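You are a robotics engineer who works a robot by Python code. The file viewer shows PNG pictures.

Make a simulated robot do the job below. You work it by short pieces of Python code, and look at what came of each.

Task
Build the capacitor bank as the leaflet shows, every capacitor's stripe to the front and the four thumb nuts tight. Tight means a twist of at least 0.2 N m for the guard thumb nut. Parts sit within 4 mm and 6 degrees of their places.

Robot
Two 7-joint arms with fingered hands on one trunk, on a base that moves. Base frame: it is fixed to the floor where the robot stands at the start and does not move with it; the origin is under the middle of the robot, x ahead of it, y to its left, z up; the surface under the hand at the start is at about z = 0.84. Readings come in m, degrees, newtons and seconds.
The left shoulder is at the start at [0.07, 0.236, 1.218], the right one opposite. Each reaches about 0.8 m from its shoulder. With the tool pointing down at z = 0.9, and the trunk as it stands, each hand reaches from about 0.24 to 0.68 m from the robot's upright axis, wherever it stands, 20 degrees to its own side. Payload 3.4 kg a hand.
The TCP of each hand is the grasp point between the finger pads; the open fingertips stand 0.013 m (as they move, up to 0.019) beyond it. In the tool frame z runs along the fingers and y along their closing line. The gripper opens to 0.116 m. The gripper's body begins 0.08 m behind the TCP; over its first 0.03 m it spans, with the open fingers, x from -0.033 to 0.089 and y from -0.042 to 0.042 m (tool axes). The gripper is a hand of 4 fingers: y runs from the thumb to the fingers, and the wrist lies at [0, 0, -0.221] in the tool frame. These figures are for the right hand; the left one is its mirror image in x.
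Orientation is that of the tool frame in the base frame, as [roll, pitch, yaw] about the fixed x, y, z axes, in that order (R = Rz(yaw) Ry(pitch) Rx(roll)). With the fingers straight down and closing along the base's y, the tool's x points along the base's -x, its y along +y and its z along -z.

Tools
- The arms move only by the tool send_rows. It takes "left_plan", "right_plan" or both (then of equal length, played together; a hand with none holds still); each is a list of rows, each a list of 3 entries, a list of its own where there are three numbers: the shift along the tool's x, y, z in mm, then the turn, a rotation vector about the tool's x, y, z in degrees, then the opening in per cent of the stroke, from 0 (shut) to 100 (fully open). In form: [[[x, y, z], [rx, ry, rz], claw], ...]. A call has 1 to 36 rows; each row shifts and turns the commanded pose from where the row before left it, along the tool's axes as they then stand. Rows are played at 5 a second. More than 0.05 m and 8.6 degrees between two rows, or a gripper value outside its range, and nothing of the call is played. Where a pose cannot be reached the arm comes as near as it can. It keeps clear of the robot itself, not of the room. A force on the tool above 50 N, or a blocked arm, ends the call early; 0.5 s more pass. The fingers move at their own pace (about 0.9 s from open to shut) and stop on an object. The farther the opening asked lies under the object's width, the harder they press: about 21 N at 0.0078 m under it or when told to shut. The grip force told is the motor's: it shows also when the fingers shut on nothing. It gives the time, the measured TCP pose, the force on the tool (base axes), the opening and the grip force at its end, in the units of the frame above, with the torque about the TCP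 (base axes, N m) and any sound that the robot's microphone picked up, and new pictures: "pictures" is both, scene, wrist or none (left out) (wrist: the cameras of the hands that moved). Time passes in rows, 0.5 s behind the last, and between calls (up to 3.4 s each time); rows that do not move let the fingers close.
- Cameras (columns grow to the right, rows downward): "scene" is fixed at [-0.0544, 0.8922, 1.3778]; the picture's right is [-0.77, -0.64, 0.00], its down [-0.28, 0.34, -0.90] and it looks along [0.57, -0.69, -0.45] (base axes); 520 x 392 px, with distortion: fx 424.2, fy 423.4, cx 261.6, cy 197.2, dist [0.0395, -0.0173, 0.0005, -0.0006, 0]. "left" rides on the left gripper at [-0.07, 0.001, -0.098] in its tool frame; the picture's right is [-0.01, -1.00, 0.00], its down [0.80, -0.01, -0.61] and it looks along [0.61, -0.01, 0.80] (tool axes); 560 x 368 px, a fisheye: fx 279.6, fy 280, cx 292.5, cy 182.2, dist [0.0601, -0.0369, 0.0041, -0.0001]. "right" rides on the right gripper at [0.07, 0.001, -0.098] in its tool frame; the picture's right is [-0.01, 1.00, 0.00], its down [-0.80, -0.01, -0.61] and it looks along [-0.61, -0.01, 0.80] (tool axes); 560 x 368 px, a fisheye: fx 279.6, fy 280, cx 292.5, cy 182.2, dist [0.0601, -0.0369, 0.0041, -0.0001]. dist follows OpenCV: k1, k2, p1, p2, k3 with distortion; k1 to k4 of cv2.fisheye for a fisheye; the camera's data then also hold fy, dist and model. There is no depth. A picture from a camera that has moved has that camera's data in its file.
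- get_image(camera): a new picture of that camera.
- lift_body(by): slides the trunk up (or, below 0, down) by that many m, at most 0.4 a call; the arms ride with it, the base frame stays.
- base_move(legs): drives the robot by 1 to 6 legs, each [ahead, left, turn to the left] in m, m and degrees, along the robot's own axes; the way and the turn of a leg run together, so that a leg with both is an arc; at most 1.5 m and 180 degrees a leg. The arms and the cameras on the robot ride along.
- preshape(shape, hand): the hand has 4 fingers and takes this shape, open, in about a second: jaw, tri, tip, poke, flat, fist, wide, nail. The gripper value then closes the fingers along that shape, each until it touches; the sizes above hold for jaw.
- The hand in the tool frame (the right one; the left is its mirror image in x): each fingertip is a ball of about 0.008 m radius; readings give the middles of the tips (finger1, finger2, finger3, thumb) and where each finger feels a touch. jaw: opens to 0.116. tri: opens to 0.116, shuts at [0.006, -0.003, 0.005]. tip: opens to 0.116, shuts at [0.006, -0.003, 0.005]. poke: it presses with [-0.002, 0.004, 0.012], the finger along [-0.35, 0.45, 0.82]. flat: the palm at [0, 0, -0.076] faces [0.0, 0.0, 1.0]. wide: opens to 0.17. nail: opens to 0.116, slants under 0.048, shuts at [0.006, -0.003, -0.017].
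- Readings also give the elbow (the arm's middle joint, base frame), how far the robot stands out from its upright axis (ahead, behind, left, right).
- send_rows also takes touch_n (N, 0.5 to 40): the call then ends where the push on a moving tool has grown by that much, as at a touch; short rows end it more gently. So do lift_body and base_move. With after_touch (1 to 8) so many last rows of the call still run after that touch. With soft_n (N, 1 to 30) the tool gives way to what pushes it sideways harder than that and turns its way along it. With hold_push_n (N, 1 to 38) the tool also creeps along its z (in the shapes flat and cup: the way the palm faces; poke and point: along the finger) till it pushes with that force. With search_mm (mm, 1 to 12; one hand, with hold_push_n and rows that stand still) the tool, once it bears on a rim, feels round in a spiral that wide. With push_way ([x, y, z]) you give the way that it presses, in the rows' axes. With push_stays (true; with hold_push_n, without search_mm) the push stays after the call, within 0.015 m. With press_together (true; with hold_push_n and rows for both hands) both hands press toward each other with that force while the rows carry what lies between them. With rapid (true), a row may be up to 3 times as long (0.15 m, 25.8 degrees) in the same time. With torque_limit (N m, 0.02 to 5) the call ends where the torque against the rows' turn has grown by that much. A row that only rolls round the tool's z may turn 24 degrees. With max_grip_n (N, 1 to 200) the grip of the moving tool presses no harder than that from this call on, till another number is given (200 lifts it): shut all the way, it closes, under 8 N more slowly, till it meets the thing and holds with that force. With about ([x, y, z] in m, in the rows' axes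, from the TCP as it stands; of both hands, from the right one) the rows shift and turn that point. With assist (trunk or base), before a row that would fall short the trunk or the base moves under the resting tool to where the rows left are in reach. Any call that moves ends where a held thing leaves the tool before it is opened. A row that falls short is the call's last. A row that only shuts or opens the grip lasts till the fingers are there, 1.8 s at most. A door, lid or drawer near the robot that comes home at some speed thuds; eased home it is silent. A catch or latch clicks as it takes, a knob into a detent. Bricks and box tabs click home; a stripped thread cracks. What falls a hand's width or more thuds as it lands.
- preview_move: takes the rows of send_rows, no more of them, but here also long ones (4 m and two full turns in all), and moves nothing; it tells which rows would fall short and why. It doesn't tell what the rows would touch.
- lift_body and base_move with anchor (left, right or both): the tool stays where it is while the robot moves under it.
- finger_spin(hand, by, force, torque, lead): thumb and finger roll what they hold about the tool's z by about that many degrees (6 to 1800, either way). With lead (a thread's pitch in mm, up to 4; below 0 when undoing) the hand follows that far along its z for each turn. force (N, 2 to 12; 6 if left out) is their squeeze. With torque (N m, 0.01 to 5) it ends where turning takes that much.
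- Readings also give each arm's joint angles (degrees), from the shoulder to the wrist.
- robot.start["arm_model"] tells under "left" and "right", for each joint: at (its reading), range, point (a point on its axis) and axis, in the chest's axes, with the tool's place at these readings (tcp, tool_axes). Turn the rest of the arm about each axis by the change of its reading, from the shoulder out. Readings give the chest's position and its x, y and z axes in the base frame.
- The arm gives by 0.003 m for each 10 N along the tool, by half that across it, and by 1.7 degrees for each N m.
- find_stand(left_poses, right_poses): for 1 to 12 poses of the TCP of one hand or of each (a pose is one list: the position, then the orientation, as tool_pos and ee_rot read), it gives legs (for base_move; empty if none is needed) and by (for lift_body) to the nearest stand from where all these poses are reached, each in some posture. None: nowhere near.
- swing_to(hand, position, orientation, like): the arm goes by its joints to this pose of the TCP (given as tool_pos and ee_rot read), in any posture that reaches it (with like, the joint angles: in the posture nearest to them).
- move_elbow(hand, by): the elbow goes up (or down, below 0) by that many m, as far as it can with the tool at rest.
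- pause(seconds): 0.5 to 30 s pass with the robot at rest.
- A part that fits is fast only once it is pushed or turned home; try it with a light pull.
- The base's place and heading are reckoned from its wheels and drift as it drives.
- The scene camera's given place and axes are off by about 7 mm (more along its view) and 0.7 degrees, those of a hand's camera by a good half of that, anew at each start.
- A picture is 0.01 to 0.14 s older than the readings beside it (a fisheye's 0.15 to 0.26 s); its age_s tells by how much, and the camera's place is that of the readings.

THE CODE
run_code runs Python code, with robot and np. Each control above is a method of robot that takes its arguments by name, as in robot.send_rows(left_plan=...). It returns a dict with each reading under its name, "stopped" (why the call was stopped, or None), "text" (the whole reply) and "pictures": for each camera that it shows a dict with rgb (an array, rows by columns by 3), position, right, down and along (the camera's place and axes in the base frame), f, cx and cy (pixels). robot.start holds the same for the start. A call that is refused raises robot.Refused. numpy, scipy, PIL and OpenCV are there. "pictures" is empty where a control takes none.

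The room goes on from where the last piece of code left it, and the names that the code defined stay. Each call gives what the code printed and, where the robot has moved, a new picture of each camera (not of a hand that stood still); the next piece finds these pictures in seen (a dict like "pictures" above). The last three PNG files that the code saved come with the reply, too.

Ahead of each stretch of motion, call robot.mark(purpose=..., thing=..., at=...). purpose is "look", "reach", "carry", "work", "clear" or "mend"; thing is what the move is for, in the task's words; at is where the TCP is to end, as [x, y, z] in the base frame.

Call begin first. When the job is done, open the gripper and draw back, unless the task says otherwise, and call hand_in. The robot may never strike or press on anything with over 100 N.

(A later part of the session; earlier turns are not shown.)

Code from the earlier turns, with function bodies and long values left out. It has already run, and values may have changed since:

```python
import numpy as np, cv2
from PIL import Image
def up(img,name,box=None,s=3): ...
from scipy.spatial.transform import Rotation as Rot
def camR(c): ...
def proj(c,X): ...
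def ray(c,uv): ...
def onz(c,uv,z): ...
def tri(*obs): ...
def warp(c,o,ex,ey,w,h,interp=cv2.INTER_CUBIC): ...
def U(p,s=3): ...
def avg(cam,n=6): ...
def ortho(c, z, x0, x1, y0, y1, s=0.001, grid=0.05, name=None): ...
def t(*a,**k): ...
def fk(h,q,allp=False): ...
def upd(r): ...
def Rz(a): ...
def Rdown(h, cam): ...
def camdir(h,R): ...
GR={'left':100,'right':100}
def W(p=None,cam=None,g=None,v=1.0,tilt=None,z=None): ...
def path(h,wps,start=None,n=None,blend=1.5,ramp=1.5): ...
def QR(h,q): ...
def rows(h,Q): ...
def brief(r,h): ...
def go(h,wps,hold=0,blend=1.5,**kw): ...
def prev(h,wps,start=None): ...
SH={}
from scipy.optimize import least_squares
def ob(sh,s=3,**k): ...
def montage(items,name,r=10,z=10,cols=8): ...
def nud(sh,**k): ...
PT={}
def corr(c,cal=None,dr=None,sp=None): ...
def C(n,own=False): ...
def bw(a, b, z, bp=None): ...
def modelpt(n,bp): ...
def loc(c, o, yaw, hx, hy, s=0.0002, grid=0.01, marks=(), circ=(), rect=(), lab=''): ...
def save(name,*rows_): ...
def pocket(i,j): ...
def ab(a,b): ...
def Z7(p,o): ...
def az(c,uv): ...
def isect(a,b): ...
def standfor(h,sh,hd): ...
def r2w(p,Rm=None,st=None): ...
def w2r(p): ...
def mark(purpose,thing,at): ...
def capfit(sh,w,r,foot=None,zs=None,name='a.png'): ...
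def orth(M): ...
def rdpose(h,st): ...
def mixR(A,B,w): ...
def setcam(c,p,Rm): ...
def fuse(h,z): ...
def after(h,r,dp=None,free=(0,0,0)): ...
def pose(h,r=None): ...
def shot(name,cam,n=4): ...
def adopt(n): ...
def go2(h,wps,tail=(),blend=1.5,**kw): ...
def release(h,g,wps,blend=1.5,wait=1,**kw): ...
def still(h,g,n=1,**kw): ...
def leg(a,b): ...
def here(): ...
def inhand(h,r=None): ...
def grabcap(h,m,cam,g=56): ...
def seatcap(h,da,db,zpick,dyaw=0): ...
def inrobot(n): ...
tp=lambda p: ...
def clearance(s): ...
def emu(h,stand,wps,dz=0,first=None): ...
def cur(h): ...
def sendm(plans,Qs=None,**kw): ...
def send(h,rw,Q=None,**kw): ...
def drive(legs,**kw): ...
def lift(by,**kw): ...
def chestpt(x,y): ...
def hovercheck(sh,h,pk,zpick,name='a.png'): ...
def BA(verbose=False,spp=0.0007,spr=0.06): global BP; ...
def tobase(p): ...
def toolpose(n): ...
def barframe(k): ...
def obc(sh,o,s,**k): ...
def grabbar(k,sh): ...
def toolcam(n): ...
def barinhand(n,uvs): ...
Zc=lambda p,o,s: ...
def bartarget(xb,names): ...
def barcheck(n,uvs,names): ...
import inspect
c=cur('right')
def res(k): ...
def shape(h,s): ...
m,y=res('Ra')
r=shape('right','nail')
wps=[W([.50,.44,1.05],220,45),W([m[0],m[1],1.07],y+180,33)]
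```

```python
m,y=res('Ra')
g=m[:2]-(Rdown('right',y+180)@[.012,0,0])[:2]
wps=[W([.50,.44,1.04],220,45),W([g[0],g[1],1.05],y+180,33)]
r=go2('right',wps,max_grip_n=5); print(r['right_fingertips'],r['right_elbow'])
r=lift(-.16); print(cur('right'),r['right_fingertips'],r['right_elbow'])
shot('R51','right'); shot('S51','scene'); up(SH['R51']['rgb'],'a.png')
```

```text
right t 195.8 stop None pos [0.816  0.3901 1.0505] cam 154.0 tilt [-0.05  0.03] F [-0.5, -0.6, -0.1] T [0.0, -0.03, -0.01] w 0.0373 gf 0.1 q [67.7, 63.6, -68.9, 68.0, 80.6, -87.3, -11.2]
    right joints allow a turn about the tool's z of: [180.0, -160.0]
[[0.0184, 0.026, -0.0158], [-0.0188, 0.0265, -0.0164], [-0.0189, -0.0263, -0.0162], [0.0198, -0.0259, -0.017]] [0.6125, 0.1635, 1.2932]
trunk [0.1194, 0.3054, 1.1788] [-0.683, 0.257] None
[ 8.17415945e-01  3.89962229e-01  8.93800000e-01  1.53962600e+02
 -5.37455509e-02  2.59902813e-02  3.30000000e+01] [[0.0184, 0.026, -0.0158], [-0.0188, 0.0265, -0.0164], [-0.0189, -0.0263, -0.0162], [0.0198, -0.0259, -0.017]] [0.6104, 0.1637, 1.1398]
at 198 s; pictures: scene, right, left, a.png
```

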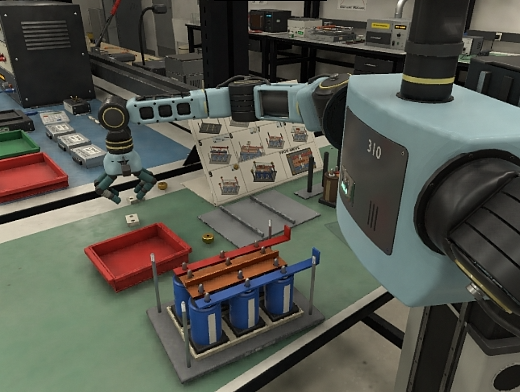

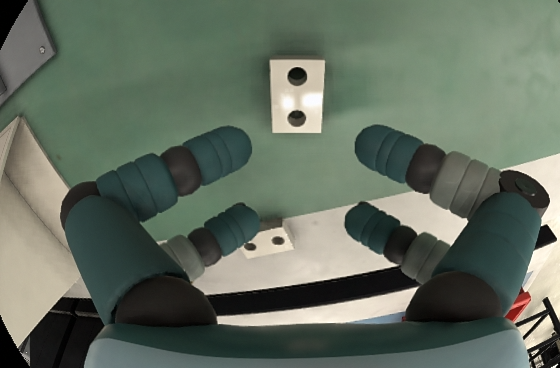

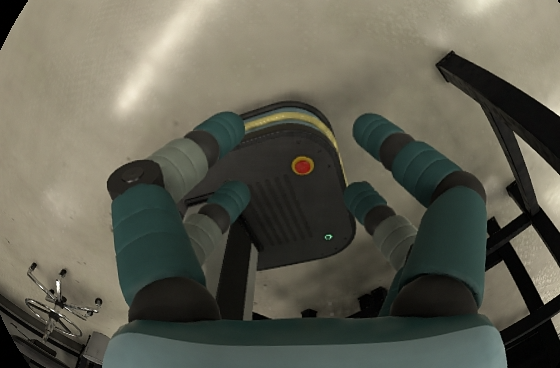

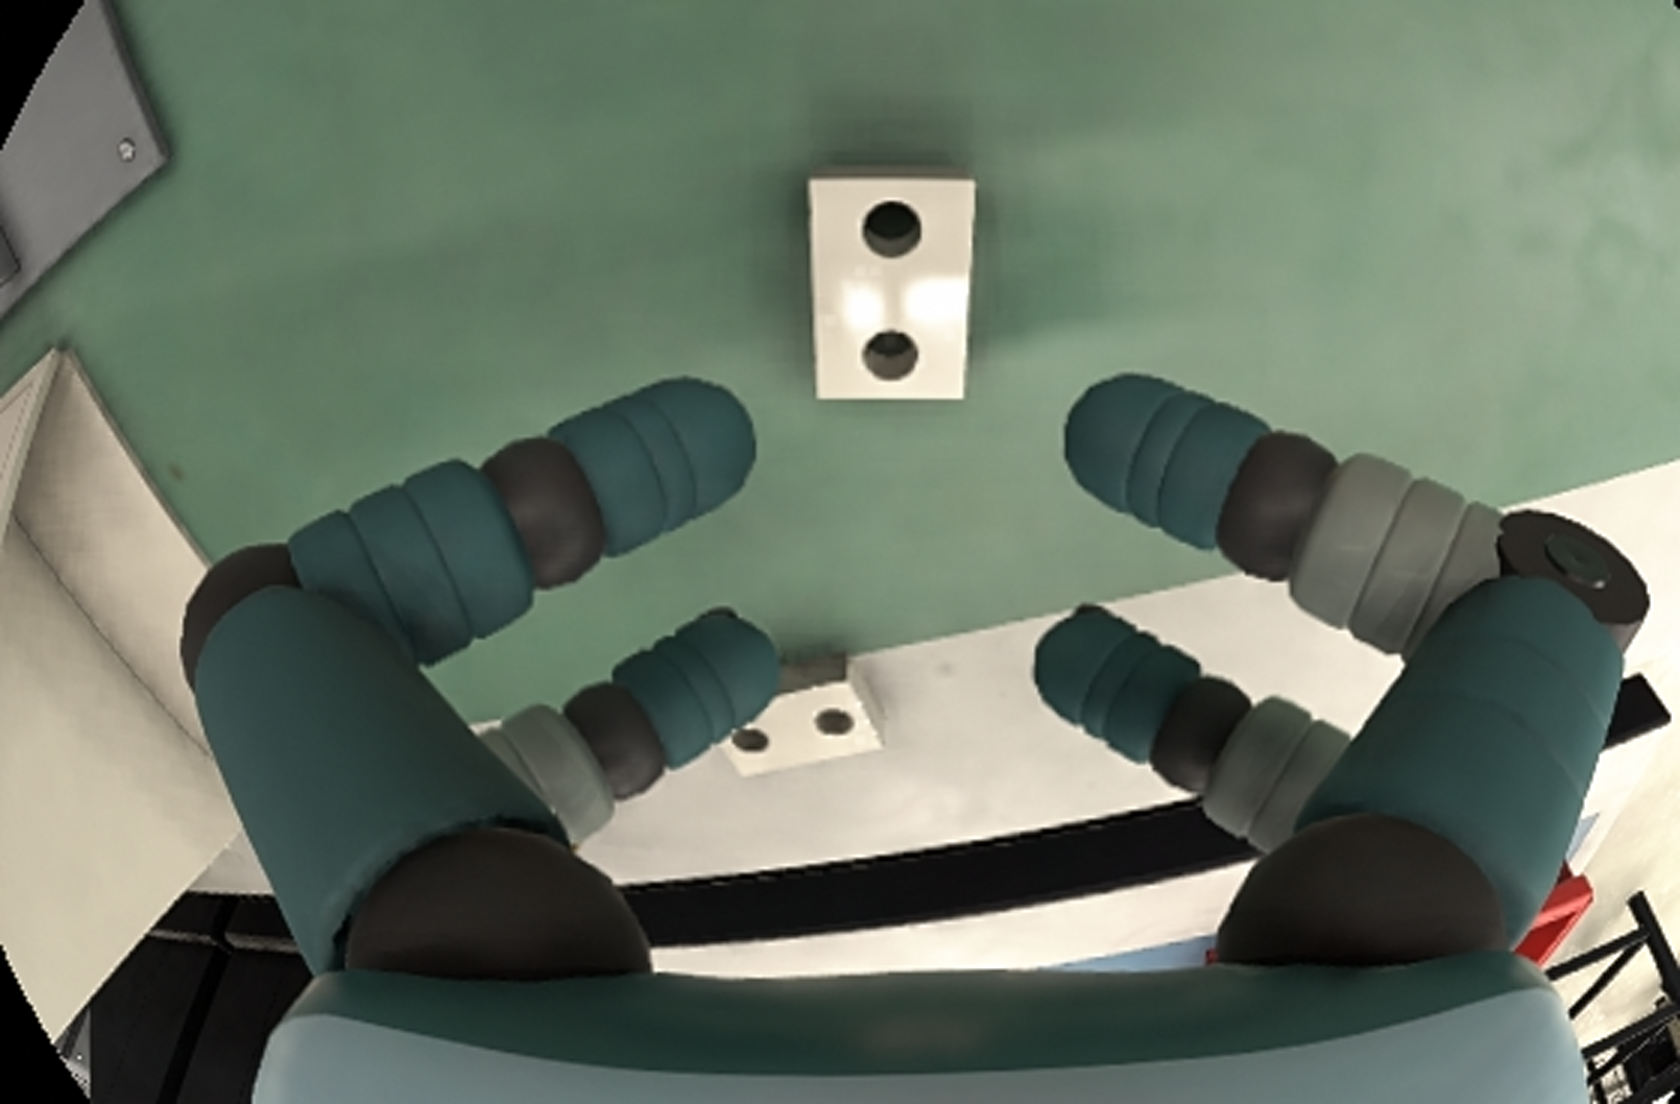

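```python
ob('R51',s=3,Ra1=(891.5,228),Ra2=(890,354.5),Rb1=(833,721),Rb2=(750,740))
BA(); adopt('R51')
c=C('R51',1)
for k in('Ra','Rb'): print(res(k),np.linalg.norm(PT[k+'1']-PT[k+'2']))
m,y=res('Ra')
for uv in [(810,179),(974,179),(964,398),(818,398)]:
    p=onz(c,U(uv),m[2]); print((Rz(-y)@(p-m)*1000).round(1))
for uv in [(812,167),(972,167)]:
    for z in(.841,.842,.843): p=onz(c,U(uv),z); print(z,(Rz(-y)@(p-m)*1000).round(1))
print(cur('right'))
save(loc(c,m,y,.03,.03,.0001,circ=[(.012,0,.0045),(-.012,0,.0045)]),'a.png') if False else Image.fromarray(loc(c,m,y,.03,.03,.0001,circ=[(.012,0,.0045),(-.012,0,.0045)])).save('a.png')
```

```text
rms px 0.33 big []
right [-3.5  2.5  1.7] [-0.2  -0.08 -0.  ] BP [0.3719 0.4756] -18.98 [0.1151 0.0699 0.8513 0.9756 0.1031 0.0668 0.8581] stand [-0.63  2.4  -0.16]
{'R48': [-0.57, 1.64, -0.51, -0.01, 0.01, 0.02], 'R50': [-0.21, -0.72, -0.66, 0.0, 0.03, -0.01], 'R51': [0.78, 0.54, 0.3, 0.01, -0.02, 0.02]}
(array([0.80467975, 0.39505342, 0.84953519]), np.float64(-26.489640624291933)) 0.02390394402639556
(array([0.89838202, 0.32037404, 0.849478  ]), np.float64(-96.7426563024393)) 0.023786605414844217
[-20.7 -13.6   0. ]
[-20.8  13.7   0. ]
[20.9 14.   0. ]
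[ 21.  -13.6   0. ]
0.841 [-21.  -13.9  -8.5]
0.842 [-21.2 -13.8  -7.5]
0.843 [-21.4 -13.7  -6.5]
0.841 [-21.1  14.2  -8.5]
0.842 [-21.3  14.1  -7.5]
0.843 [-21.5  14.   -6.5]
[ 8.18543472e-01  3.89952007e-01  8.93156021e-01  1.53968165e+02
 -5.37480751e-02  2.59850609e-02  3.30000000e+01]
at 198 s; pictures: a.png
```

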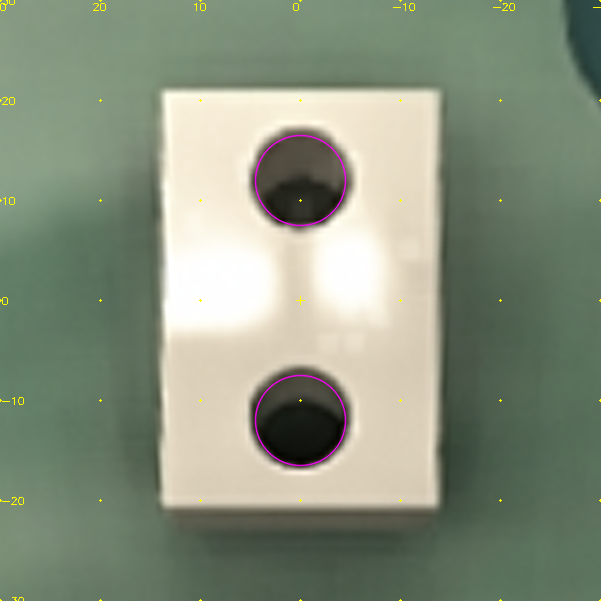

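```python
m,y=res('Ra'); cm=y+180
g=m[:2]-(Rdown('right',cm)@[.019,0,0])[:2]; print(g)
r=go2('right',[W([g[0],g[1],.865],cm,34,v=.5),W(z=.843,v=.4)],blend=1,max_grip_n=5)
r=go2('right',[W(z=.826,v=.08)],blend=.5,touch_n=3); print(r['right_fingertips'])
shot('R52','right'); shot('S52','scene'); up(SH['R52']['rgb'],'a.png'); up(SH['S52']['rgb'],'b.png',(80,170,200,250),10)
```

```text
[0.82168503 0.38657873]
right t 199.8 stop None pos [0.8212 0.3867 0.8428] cam 153.5 tilt [-0.03  0.08] F [-0.8, 0.0, 0.1] T [0.01, 0.0, 0.0] w 0.0373 gf 0.1 q [64.8, 61.6, -72.9, 63.7, 81.8, -80.2, -12.5]
    right joints allow a turn about the tool's z of: [180.0, -160.0]
right t 201.4 stop stopped in row 6 (right hand): the force on the tool changed by as much as was asked; the commanded pose now lies on the row's line, as far along as the tool got pos [0.8208 0.3868 0.8337] cam 153.6 tilt [-0.04  0.05] F [-0.5, -0.9, 1.3] T [0.04, -0.03, 0.0] w 0.0396 gf 0.0 q [63.8, 60.9, -72.8, 62.6, 81.6, -79.1, -13.0]
    right_touch: [[0.0182, 0.0246, -0.0067], [-0.0194, 0.0259, -0.0069], -, [0.0192, -0.0249, -0.0059]] | right joints allow a turn about the tool's z of: [180.0, -160.0] | stopped in row 6 (right hand): the force on the tool changed by as much as was asked; the commanded pose now lies on the row's line, as far along as the tool got
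[[0.0184, 0.026, -0.0158], [-0.0188, 0.0265, -0.0164], [-0.0189, -0.0263, -0.0162], [0.0193, -0.0262, -0.0158]]
at 201 s; pictures: scene, right, a.png, b.png
```

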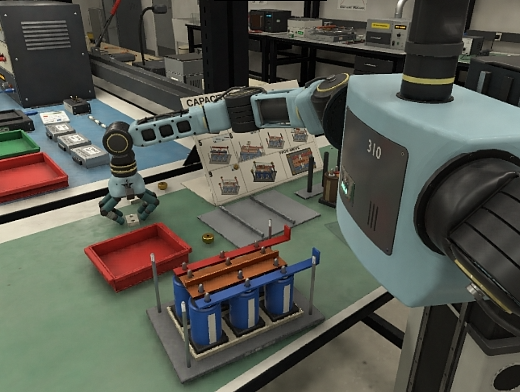

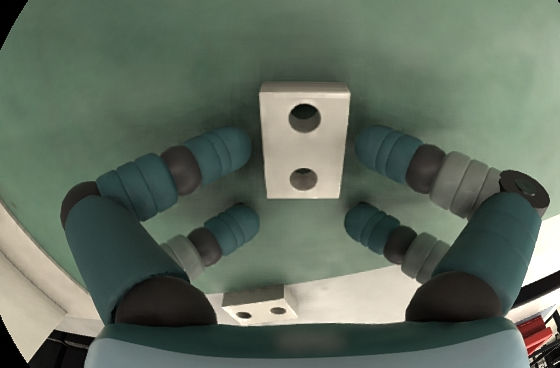

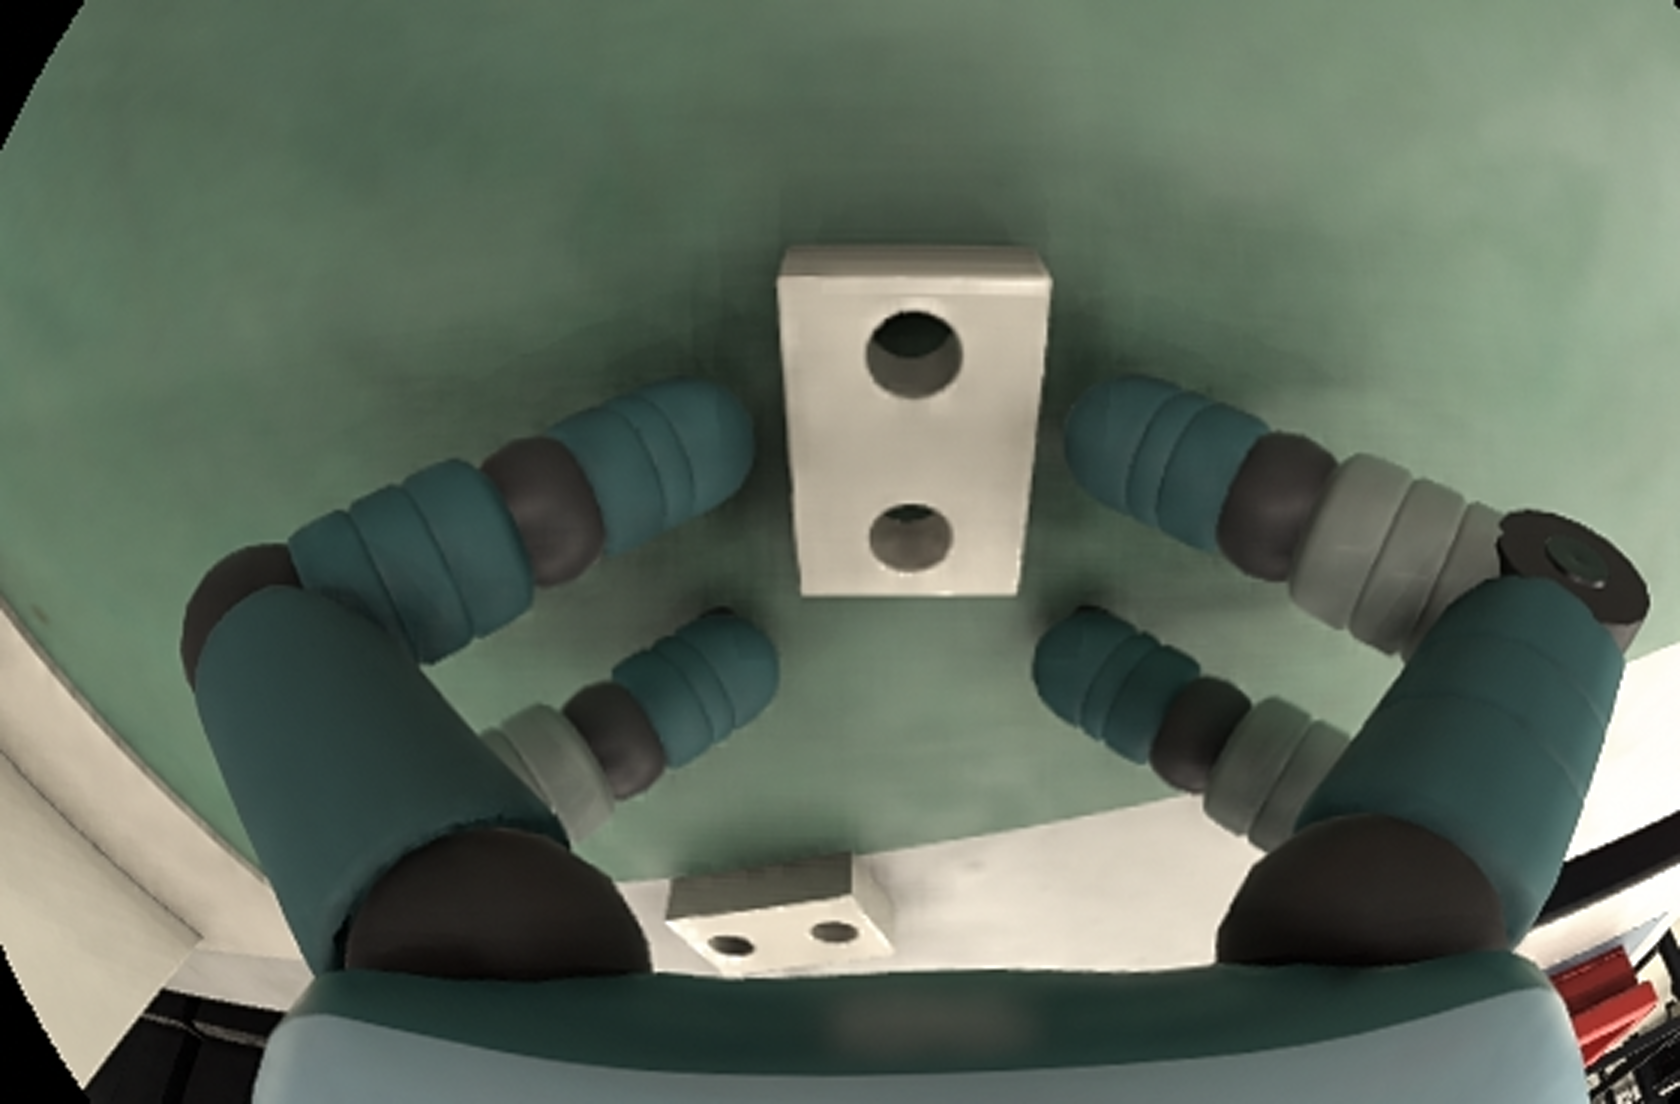

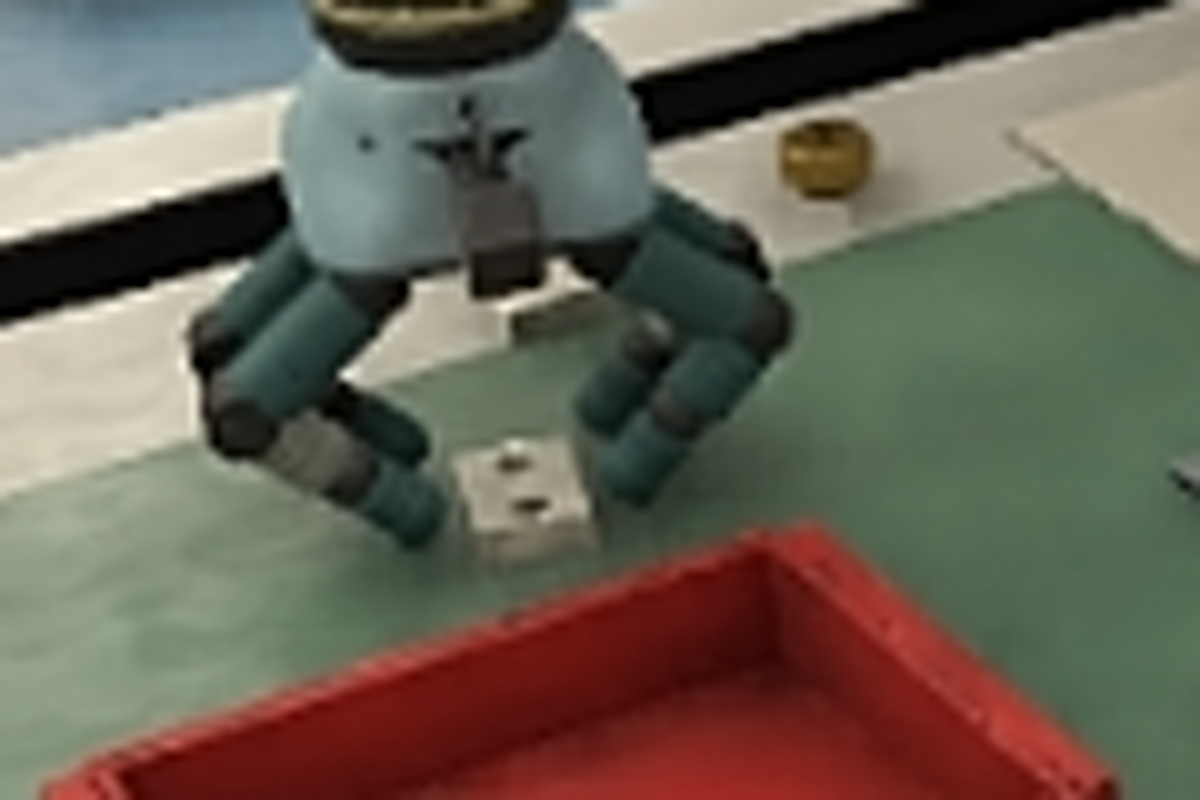

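```python
r=still('right',0,3,max_grip_n=6,hold_push_n=3); print(r['right_fingertips'])
shot('R53','right'); up(SH['R53']['rgb'],'a.png')
```

```text
right t 203.8 stop None pos [0.8205 0.3866 0.831 ] cam 153.6 tilt [-0.07  0.09] F [0.6, 0.1, 1.1] T [0.03, 0.02, -0.02] w 0.0169 gf 6.0 q [63.6, 60.8, -72.8, 62.4, 81.6, -78.8, -13.1]
    right_mean force: [0.59, 0.69, 2.0] | right_touch: [[0.0189, 0.015, -0.0168], -, -, [0.0187, -0.0141, -0.0174]] | right joints allow a turn about the tool's z of: [180.0, -160.0]
[[0.0189, 0.0205, -0.0182], [-0.0187, 0.0066, -0.0182], [-0.0191, -0.0057, -0.0189], [0.0186, -0.0189, -0.0186]]
at 204 s; pictures: scene, right, a.png
```

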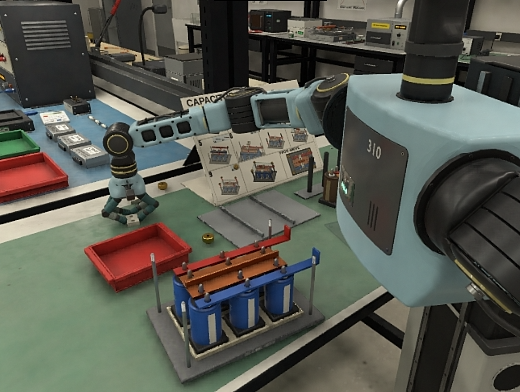

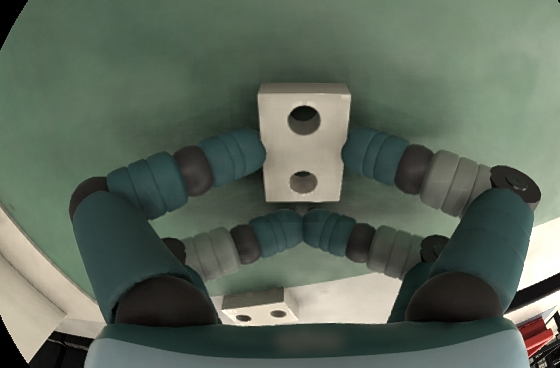

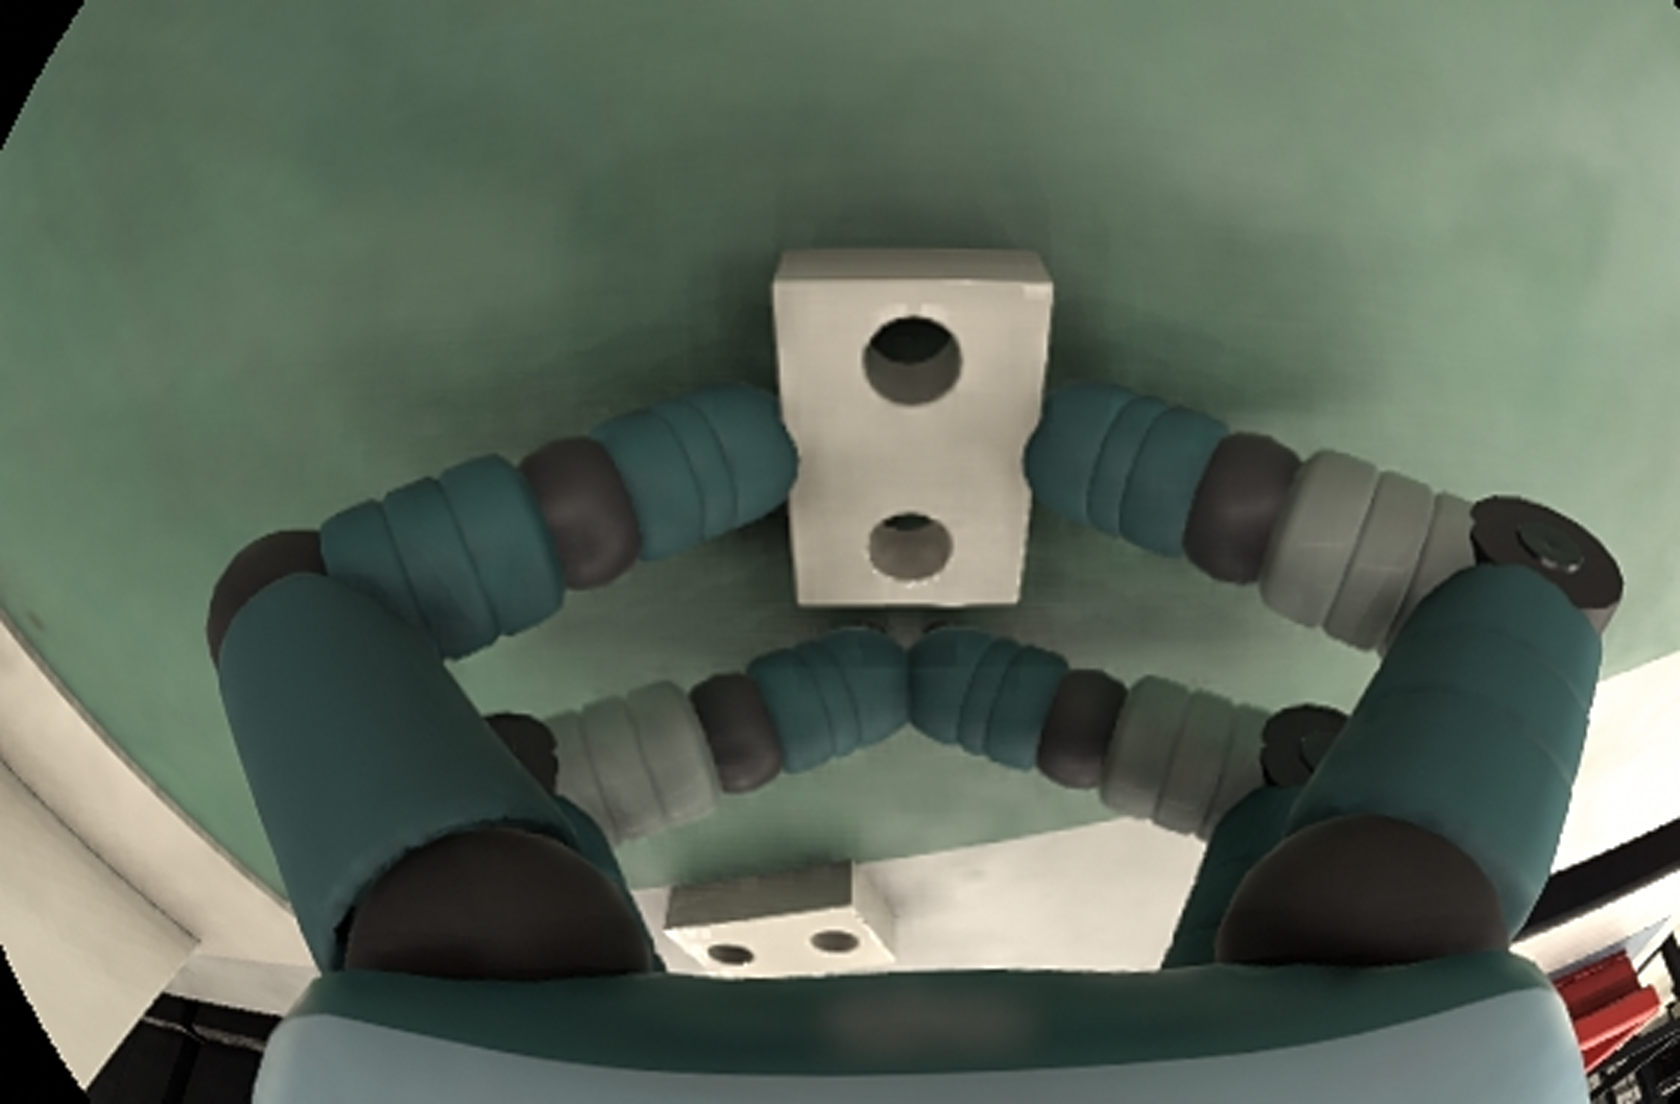

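```python
tB=(PT['P2r']+PT['P2w'])/2
mark('carry','resistor',[tB[0]+.018,tB[1]-.006,.935])
r=go2('right',[W(z=.857,v=.18)],blend=.7); print(r['right_fingertips'])
shot('R54','right'); up(SH['R54']['rgb'],'a.png')
```

```text
right t 205.1 stop None pos [0.8204 0.3868 0.8565] cam 153.6 tilt [-0.06  0.03] F [0.5, -0.2, -0.9] T [-0.02, 0.0, -0.01] w 0.0169 gf 6.0 q [65.4, 62.5, -71.7, 65.2, 81.4, -82.1, -12.0]
    right_touch: [[0.0191, 0.0151, -0.0184], -, -, [0.0194, -0.0146, -0.0182]] | right joints allow a turn about the tool's z of: [180.0, -160.0]
[[0.0189, 0.0205, -0.0182], [-0.0187, 0.0066, -0.0182], [-0.0191, -0.0057, -0.0189], [0.0186, -0.0189, -0.0186]]
at 205 s; pictures: scene, right, a.png
```

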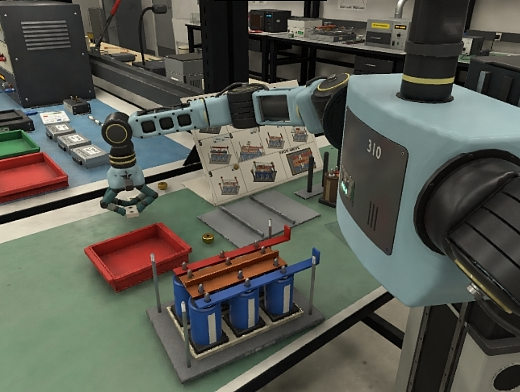

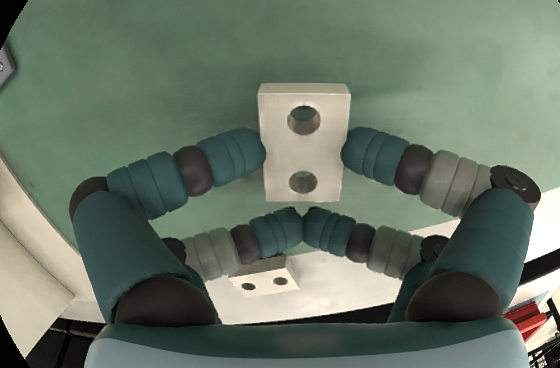

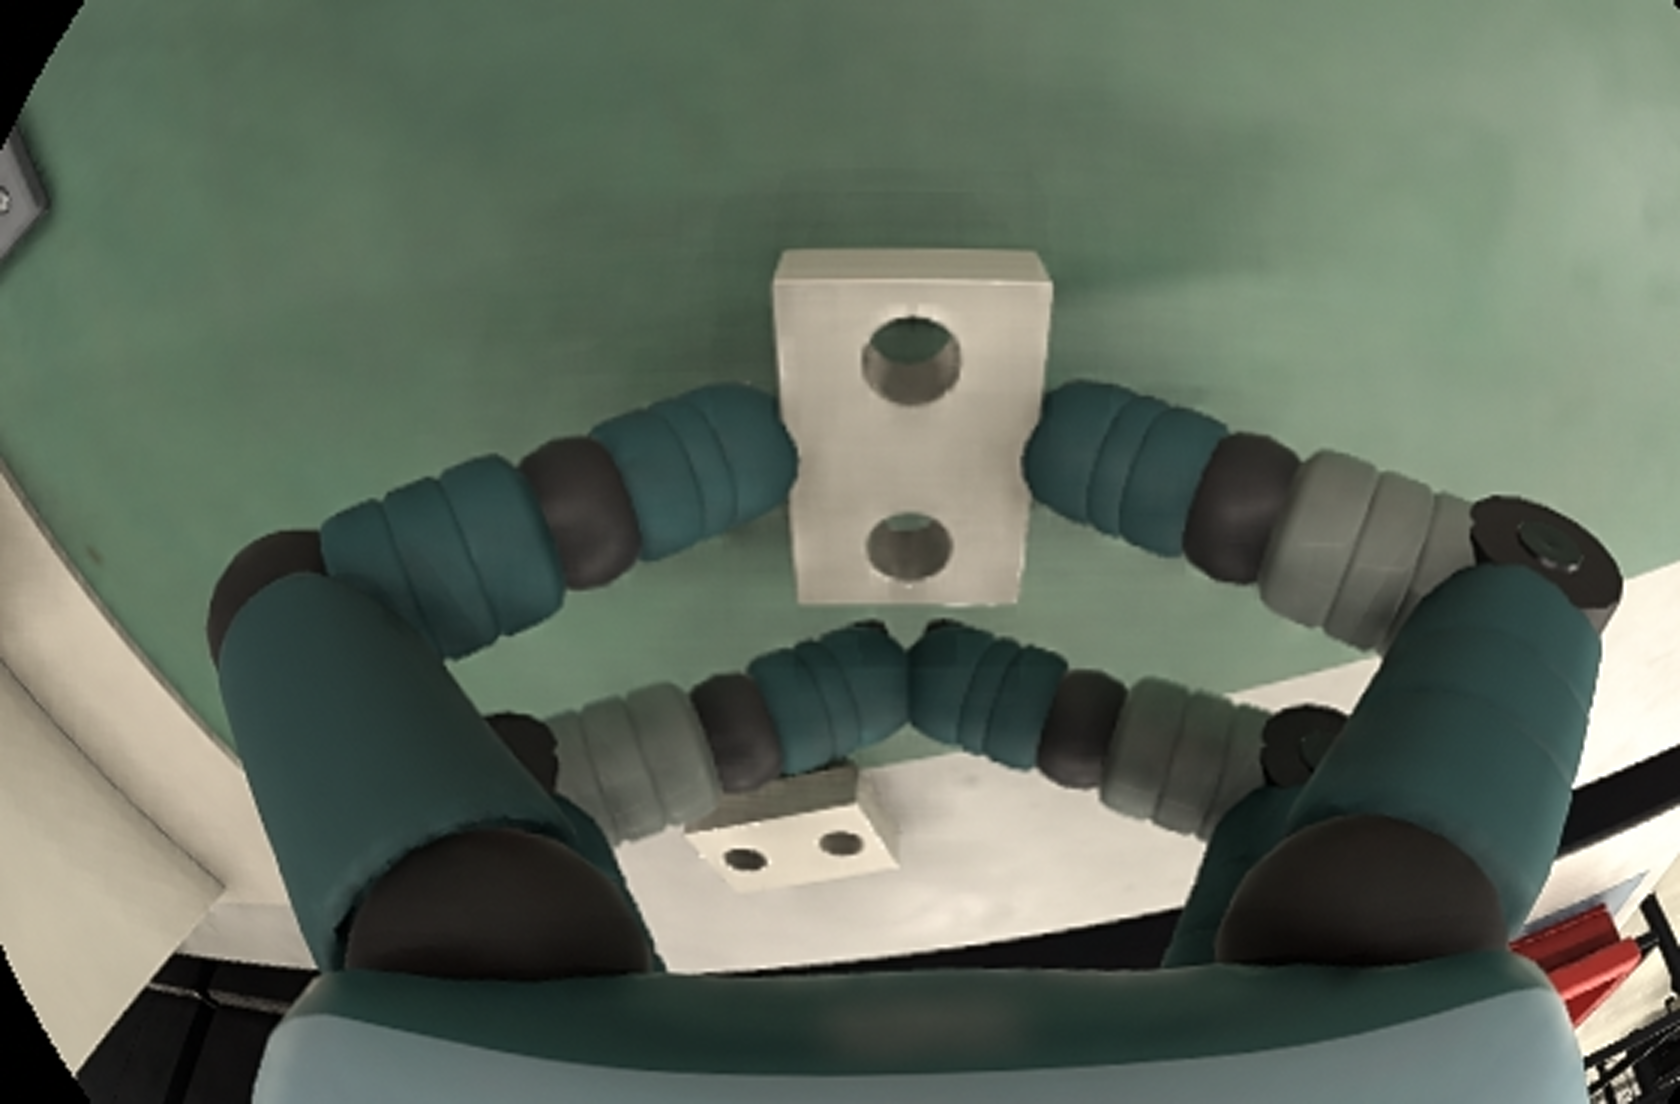

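```python
def resinhand(n,holes,corners):
    c=toolcam(n); L=np.array([[.012,0,0],[-.012,0,0],[.0209,-.0138,0],[.0209,.0138,0],[-.0209,.0138,0],[-.0209,-.0138,0]]); uv=U(list(holes)+list(corners))
    pts=lambda x:x[:3]+Rot.from_rotvec([0,x[4],x[3]]).apply(L)
    s=least_squares(lambda x:(proj(c,pts(x))-uv).ravel(),[.019,0,-.018,0,0],x_scale=.001); print('resistor in hand',(s.x[:3]*1000).round(1),'yaw,pitch',np.degrees(s.x[3:]).round(2),'res',np.abs(s.fun).max().round(2)); return s.x,pts(s.x)[:2]
xr,H=resinhand('R54',[(911,360),(909,546)],[(774,282),(1053,283),(1018,603),(798,603)])
def restarget(xr,near,far,ref):
    d=PT[near]-PT[far]; cam=np.degrees(np.arctan2(d[1],d[0])+xr[3]); cam+=360*round((ref-cam)/360)
    return ((PT[near]+PT[far])/2-Rdown('right',cam)@xr[:3])[:2],cam
tg,cm=restarget(xr,'P2w','P2r',160); print(tg,cm)
wps=[W(z=.90,v=.7),W([.70,.41,.985],v=.9),W([*tg,.99],cm,v=.9),W(z=.956,v=.35)]
prev('right',wps)
```

```text
resistor in hand [ 18.3   0.1 -18.9] yaw,pitch [ 0.25 -0.16] res 0.51
[0.42107071 0.45759468] 161.0377748492091
16 rows: every row is in reach
right fingertips at the last pose, as now bent (base frame): [[0.408, 0.481, 0.973], [0.439, 0.456, 0.974], [0.435, 0.444, 0.974], [0.395, 0.443, 0.973]]
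at 205 s; pictures: scene
```

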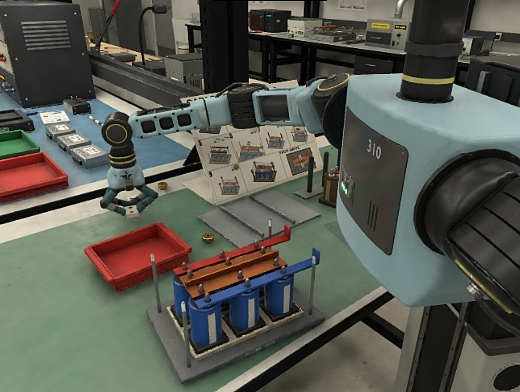

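```python
r=go2('right',wps); print(r['right_elbow'])
shot('R55','right'); shot('S55','scene'); up(SH['R55']['rgb'],'a.png')
```

```text
right t 209.3 stop None pos [0.4208 0.4582 0.9552] cam 161.1 tilt [-0.04 -0.11] F [0.4, 1.2, -0.3] T [0.0, 0.02, 0.01] w 0.0168 gf 6.5 q [74.5, 51.1, -74.5, 138.5, 85.9, -99.7, 64.8]
    right_touch: [[0.0195, 0.0137, -0.0186], -, -, [0.0197, -0.0142, -0.0182]] | right joints allow a turn about the tool's z of: [110.0, -230.0]
[0.6141, 0.2258, 1.1266]
at 209 s; pictures: scene, right, a.png
```

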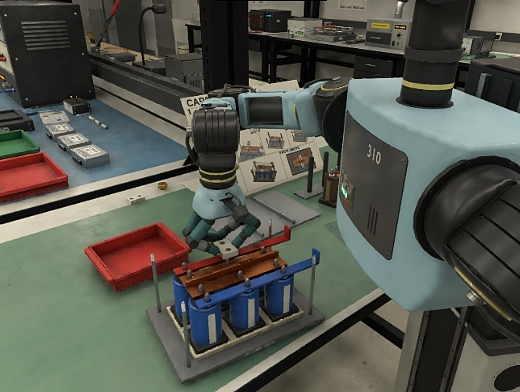

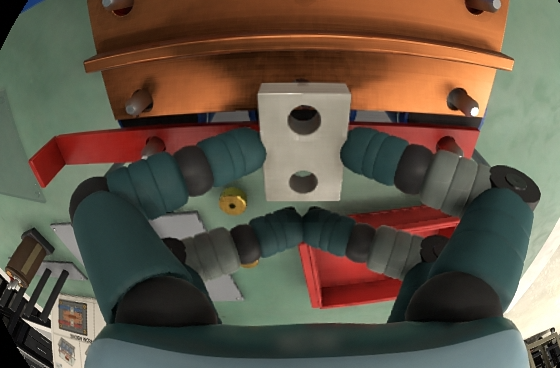

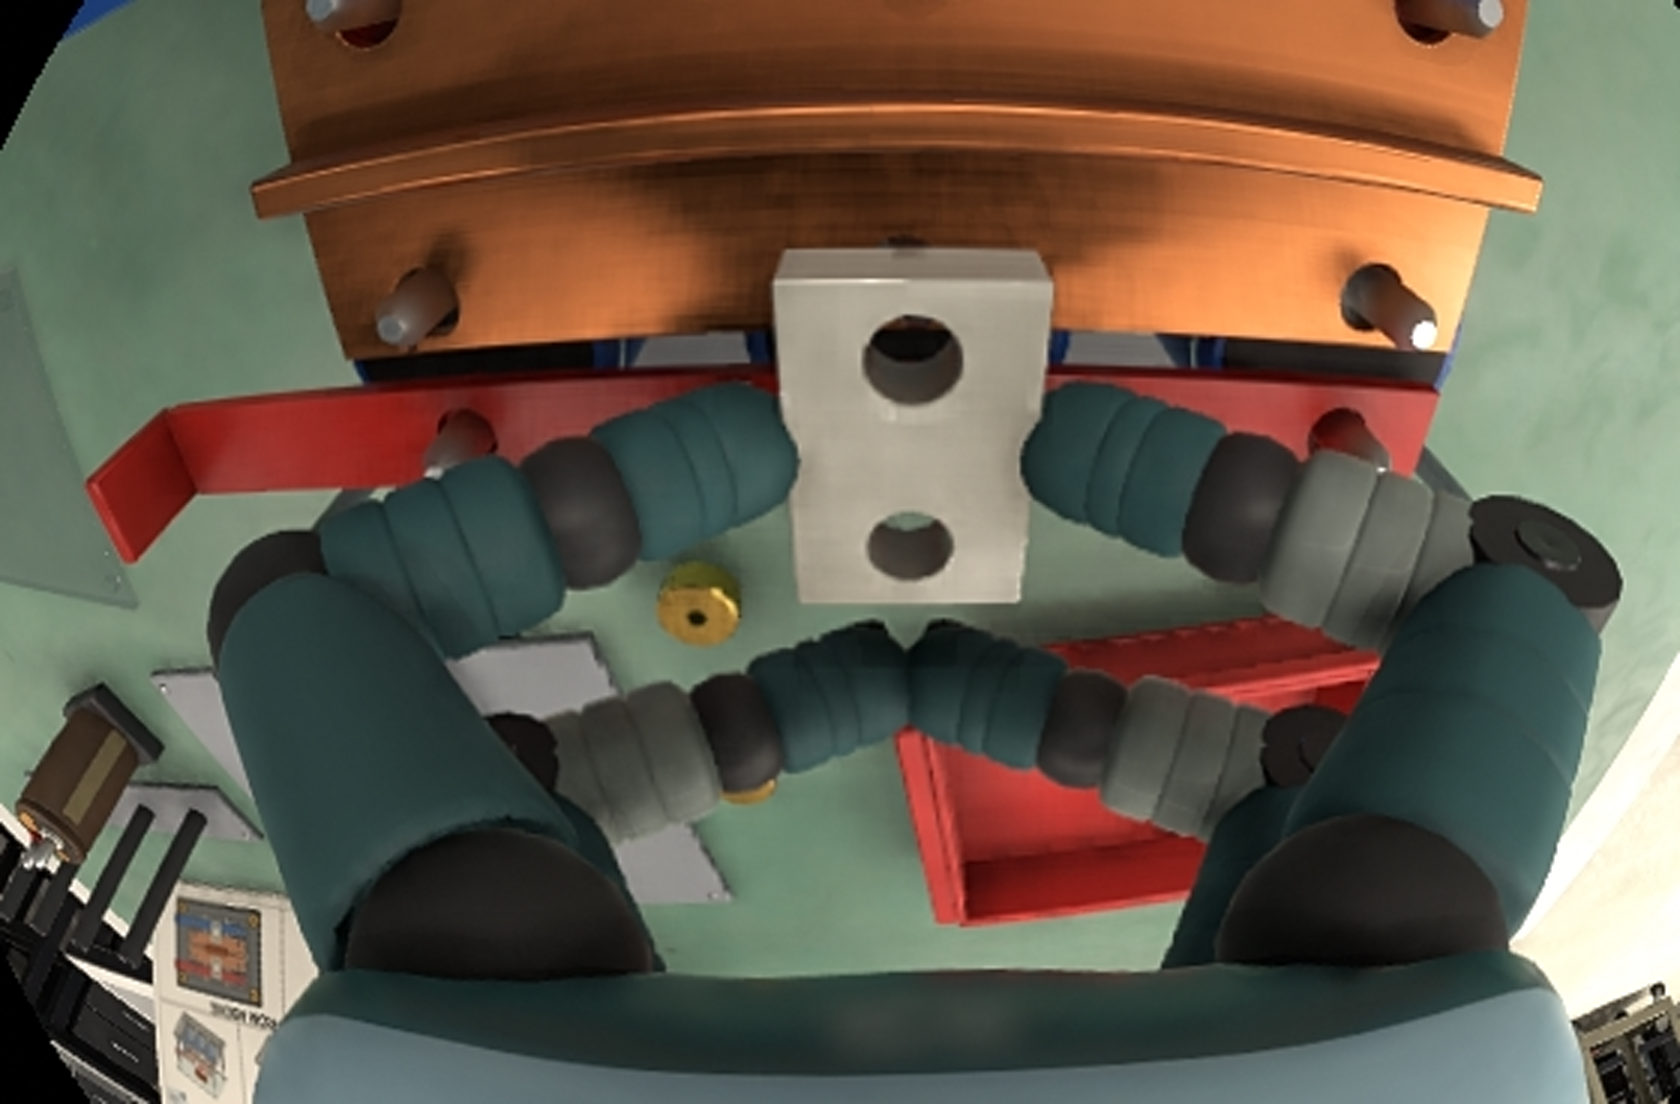

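```python
ob('R55',s=3,P3w=(391,329),P1w=(1423,334),P4r=(320,8),P6r=(1491,12),n1=(697,618))
BA(); adopt('R55')
def rescheck(n,holes,corners,names):
    xr,H=resinhand(n,holes,corners); p,Rm=toolpose(n)
    E_=np.array([tobase(p+Rm@h)-tobase(PT[m]) for h,m in zip(H,names)]); print('hole minus stud (a,b,z mm)\n',E_); return E_,xr
E_,xr=rescheck('R55',[(913,360),(910.5,545.5)],[(774,282),(1054,283),(1020,602),(800,602)],['P2w','P2r'])
```

```text
rms px 0.33 big []
right [-3.5  2.5  1.7] [-0.2  -0.08 -0.  ] BP [0.3719 0.4756] -18.98 [0.1151 0.0699 0.8513 0.9756 0.1031 0.0668 0.8581] stand [-0.68  2.37 -0.16]
{'R50': [-0.18, -0.73, -0.61, 0.0, 0.03, -0.01], 'R51': [0.82, 0.58, 0.31, 0.01, -0.02, 0.02], 'R55': [-0.49, -0.43, -0.46, -0.01, 0.01, -0.04]}
resistor in hand [ 18.4   0.2 -19. ] yaw,pitch [0.06 0.31] res 0.48
hole minus stud (a,b,z mm)
 [[-0.7 -0.5 17.1]
 [-0.8 -0.4 17.2]]
at 209 s; pictures: none, as the robot has not moved
```

```python
c=cur('right'); d=ab(.0007,.0004); p=c[:2]+d[:2]
r=go2('right',[W([*p,.950],v=.1),W(z=.929,v=.08)],blend=.5,touch_n=3); print(r['right_fingertips'])
shot('R56','right'); shot('S56','scene'); up(SH['R56']['rgb'],'a.png'); up(SH['S56']['rgb'],'b.png',(150,200,340,320),7)
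```

```text
right t 211.6 stop stopped in row 8 (right hand): the force on the tool changed by as much as was asked; the commanded pose now lies on the row's line, as far along as the tool got pos [0.421  0.4574 0.9356] cam 161.1 tilt [-0.03  0.01] F [0.7, 0.1, 0.0] T [0.04, 0.0, 0.01] w 0.0169 gf 6.2 q [72.0, 51.9, -76.4, 138.5, 82.0, -97.6, 63.7]
    right_touch: [[0.0191, 0.0137, -0.0186], -, -, [0.0187, -0.0139, -0.0177]] | right joints allow a turn about the tool's z of: [110.0, -230.0] | stopped in row 8 (right hand): the force on the tool changed by as much as was asked; the commanded pose now lies on the row's line, as far along as the tool got
[[0.0189, 0.0205, -0.0182], [-0.0187, 0.0066, -0.0182], [-0.0191, -0.0057, -0.0189], [0.0186, -0.0189, -0.0186]]
at 212 s; pictures: scene, right, a.png, b.png
```

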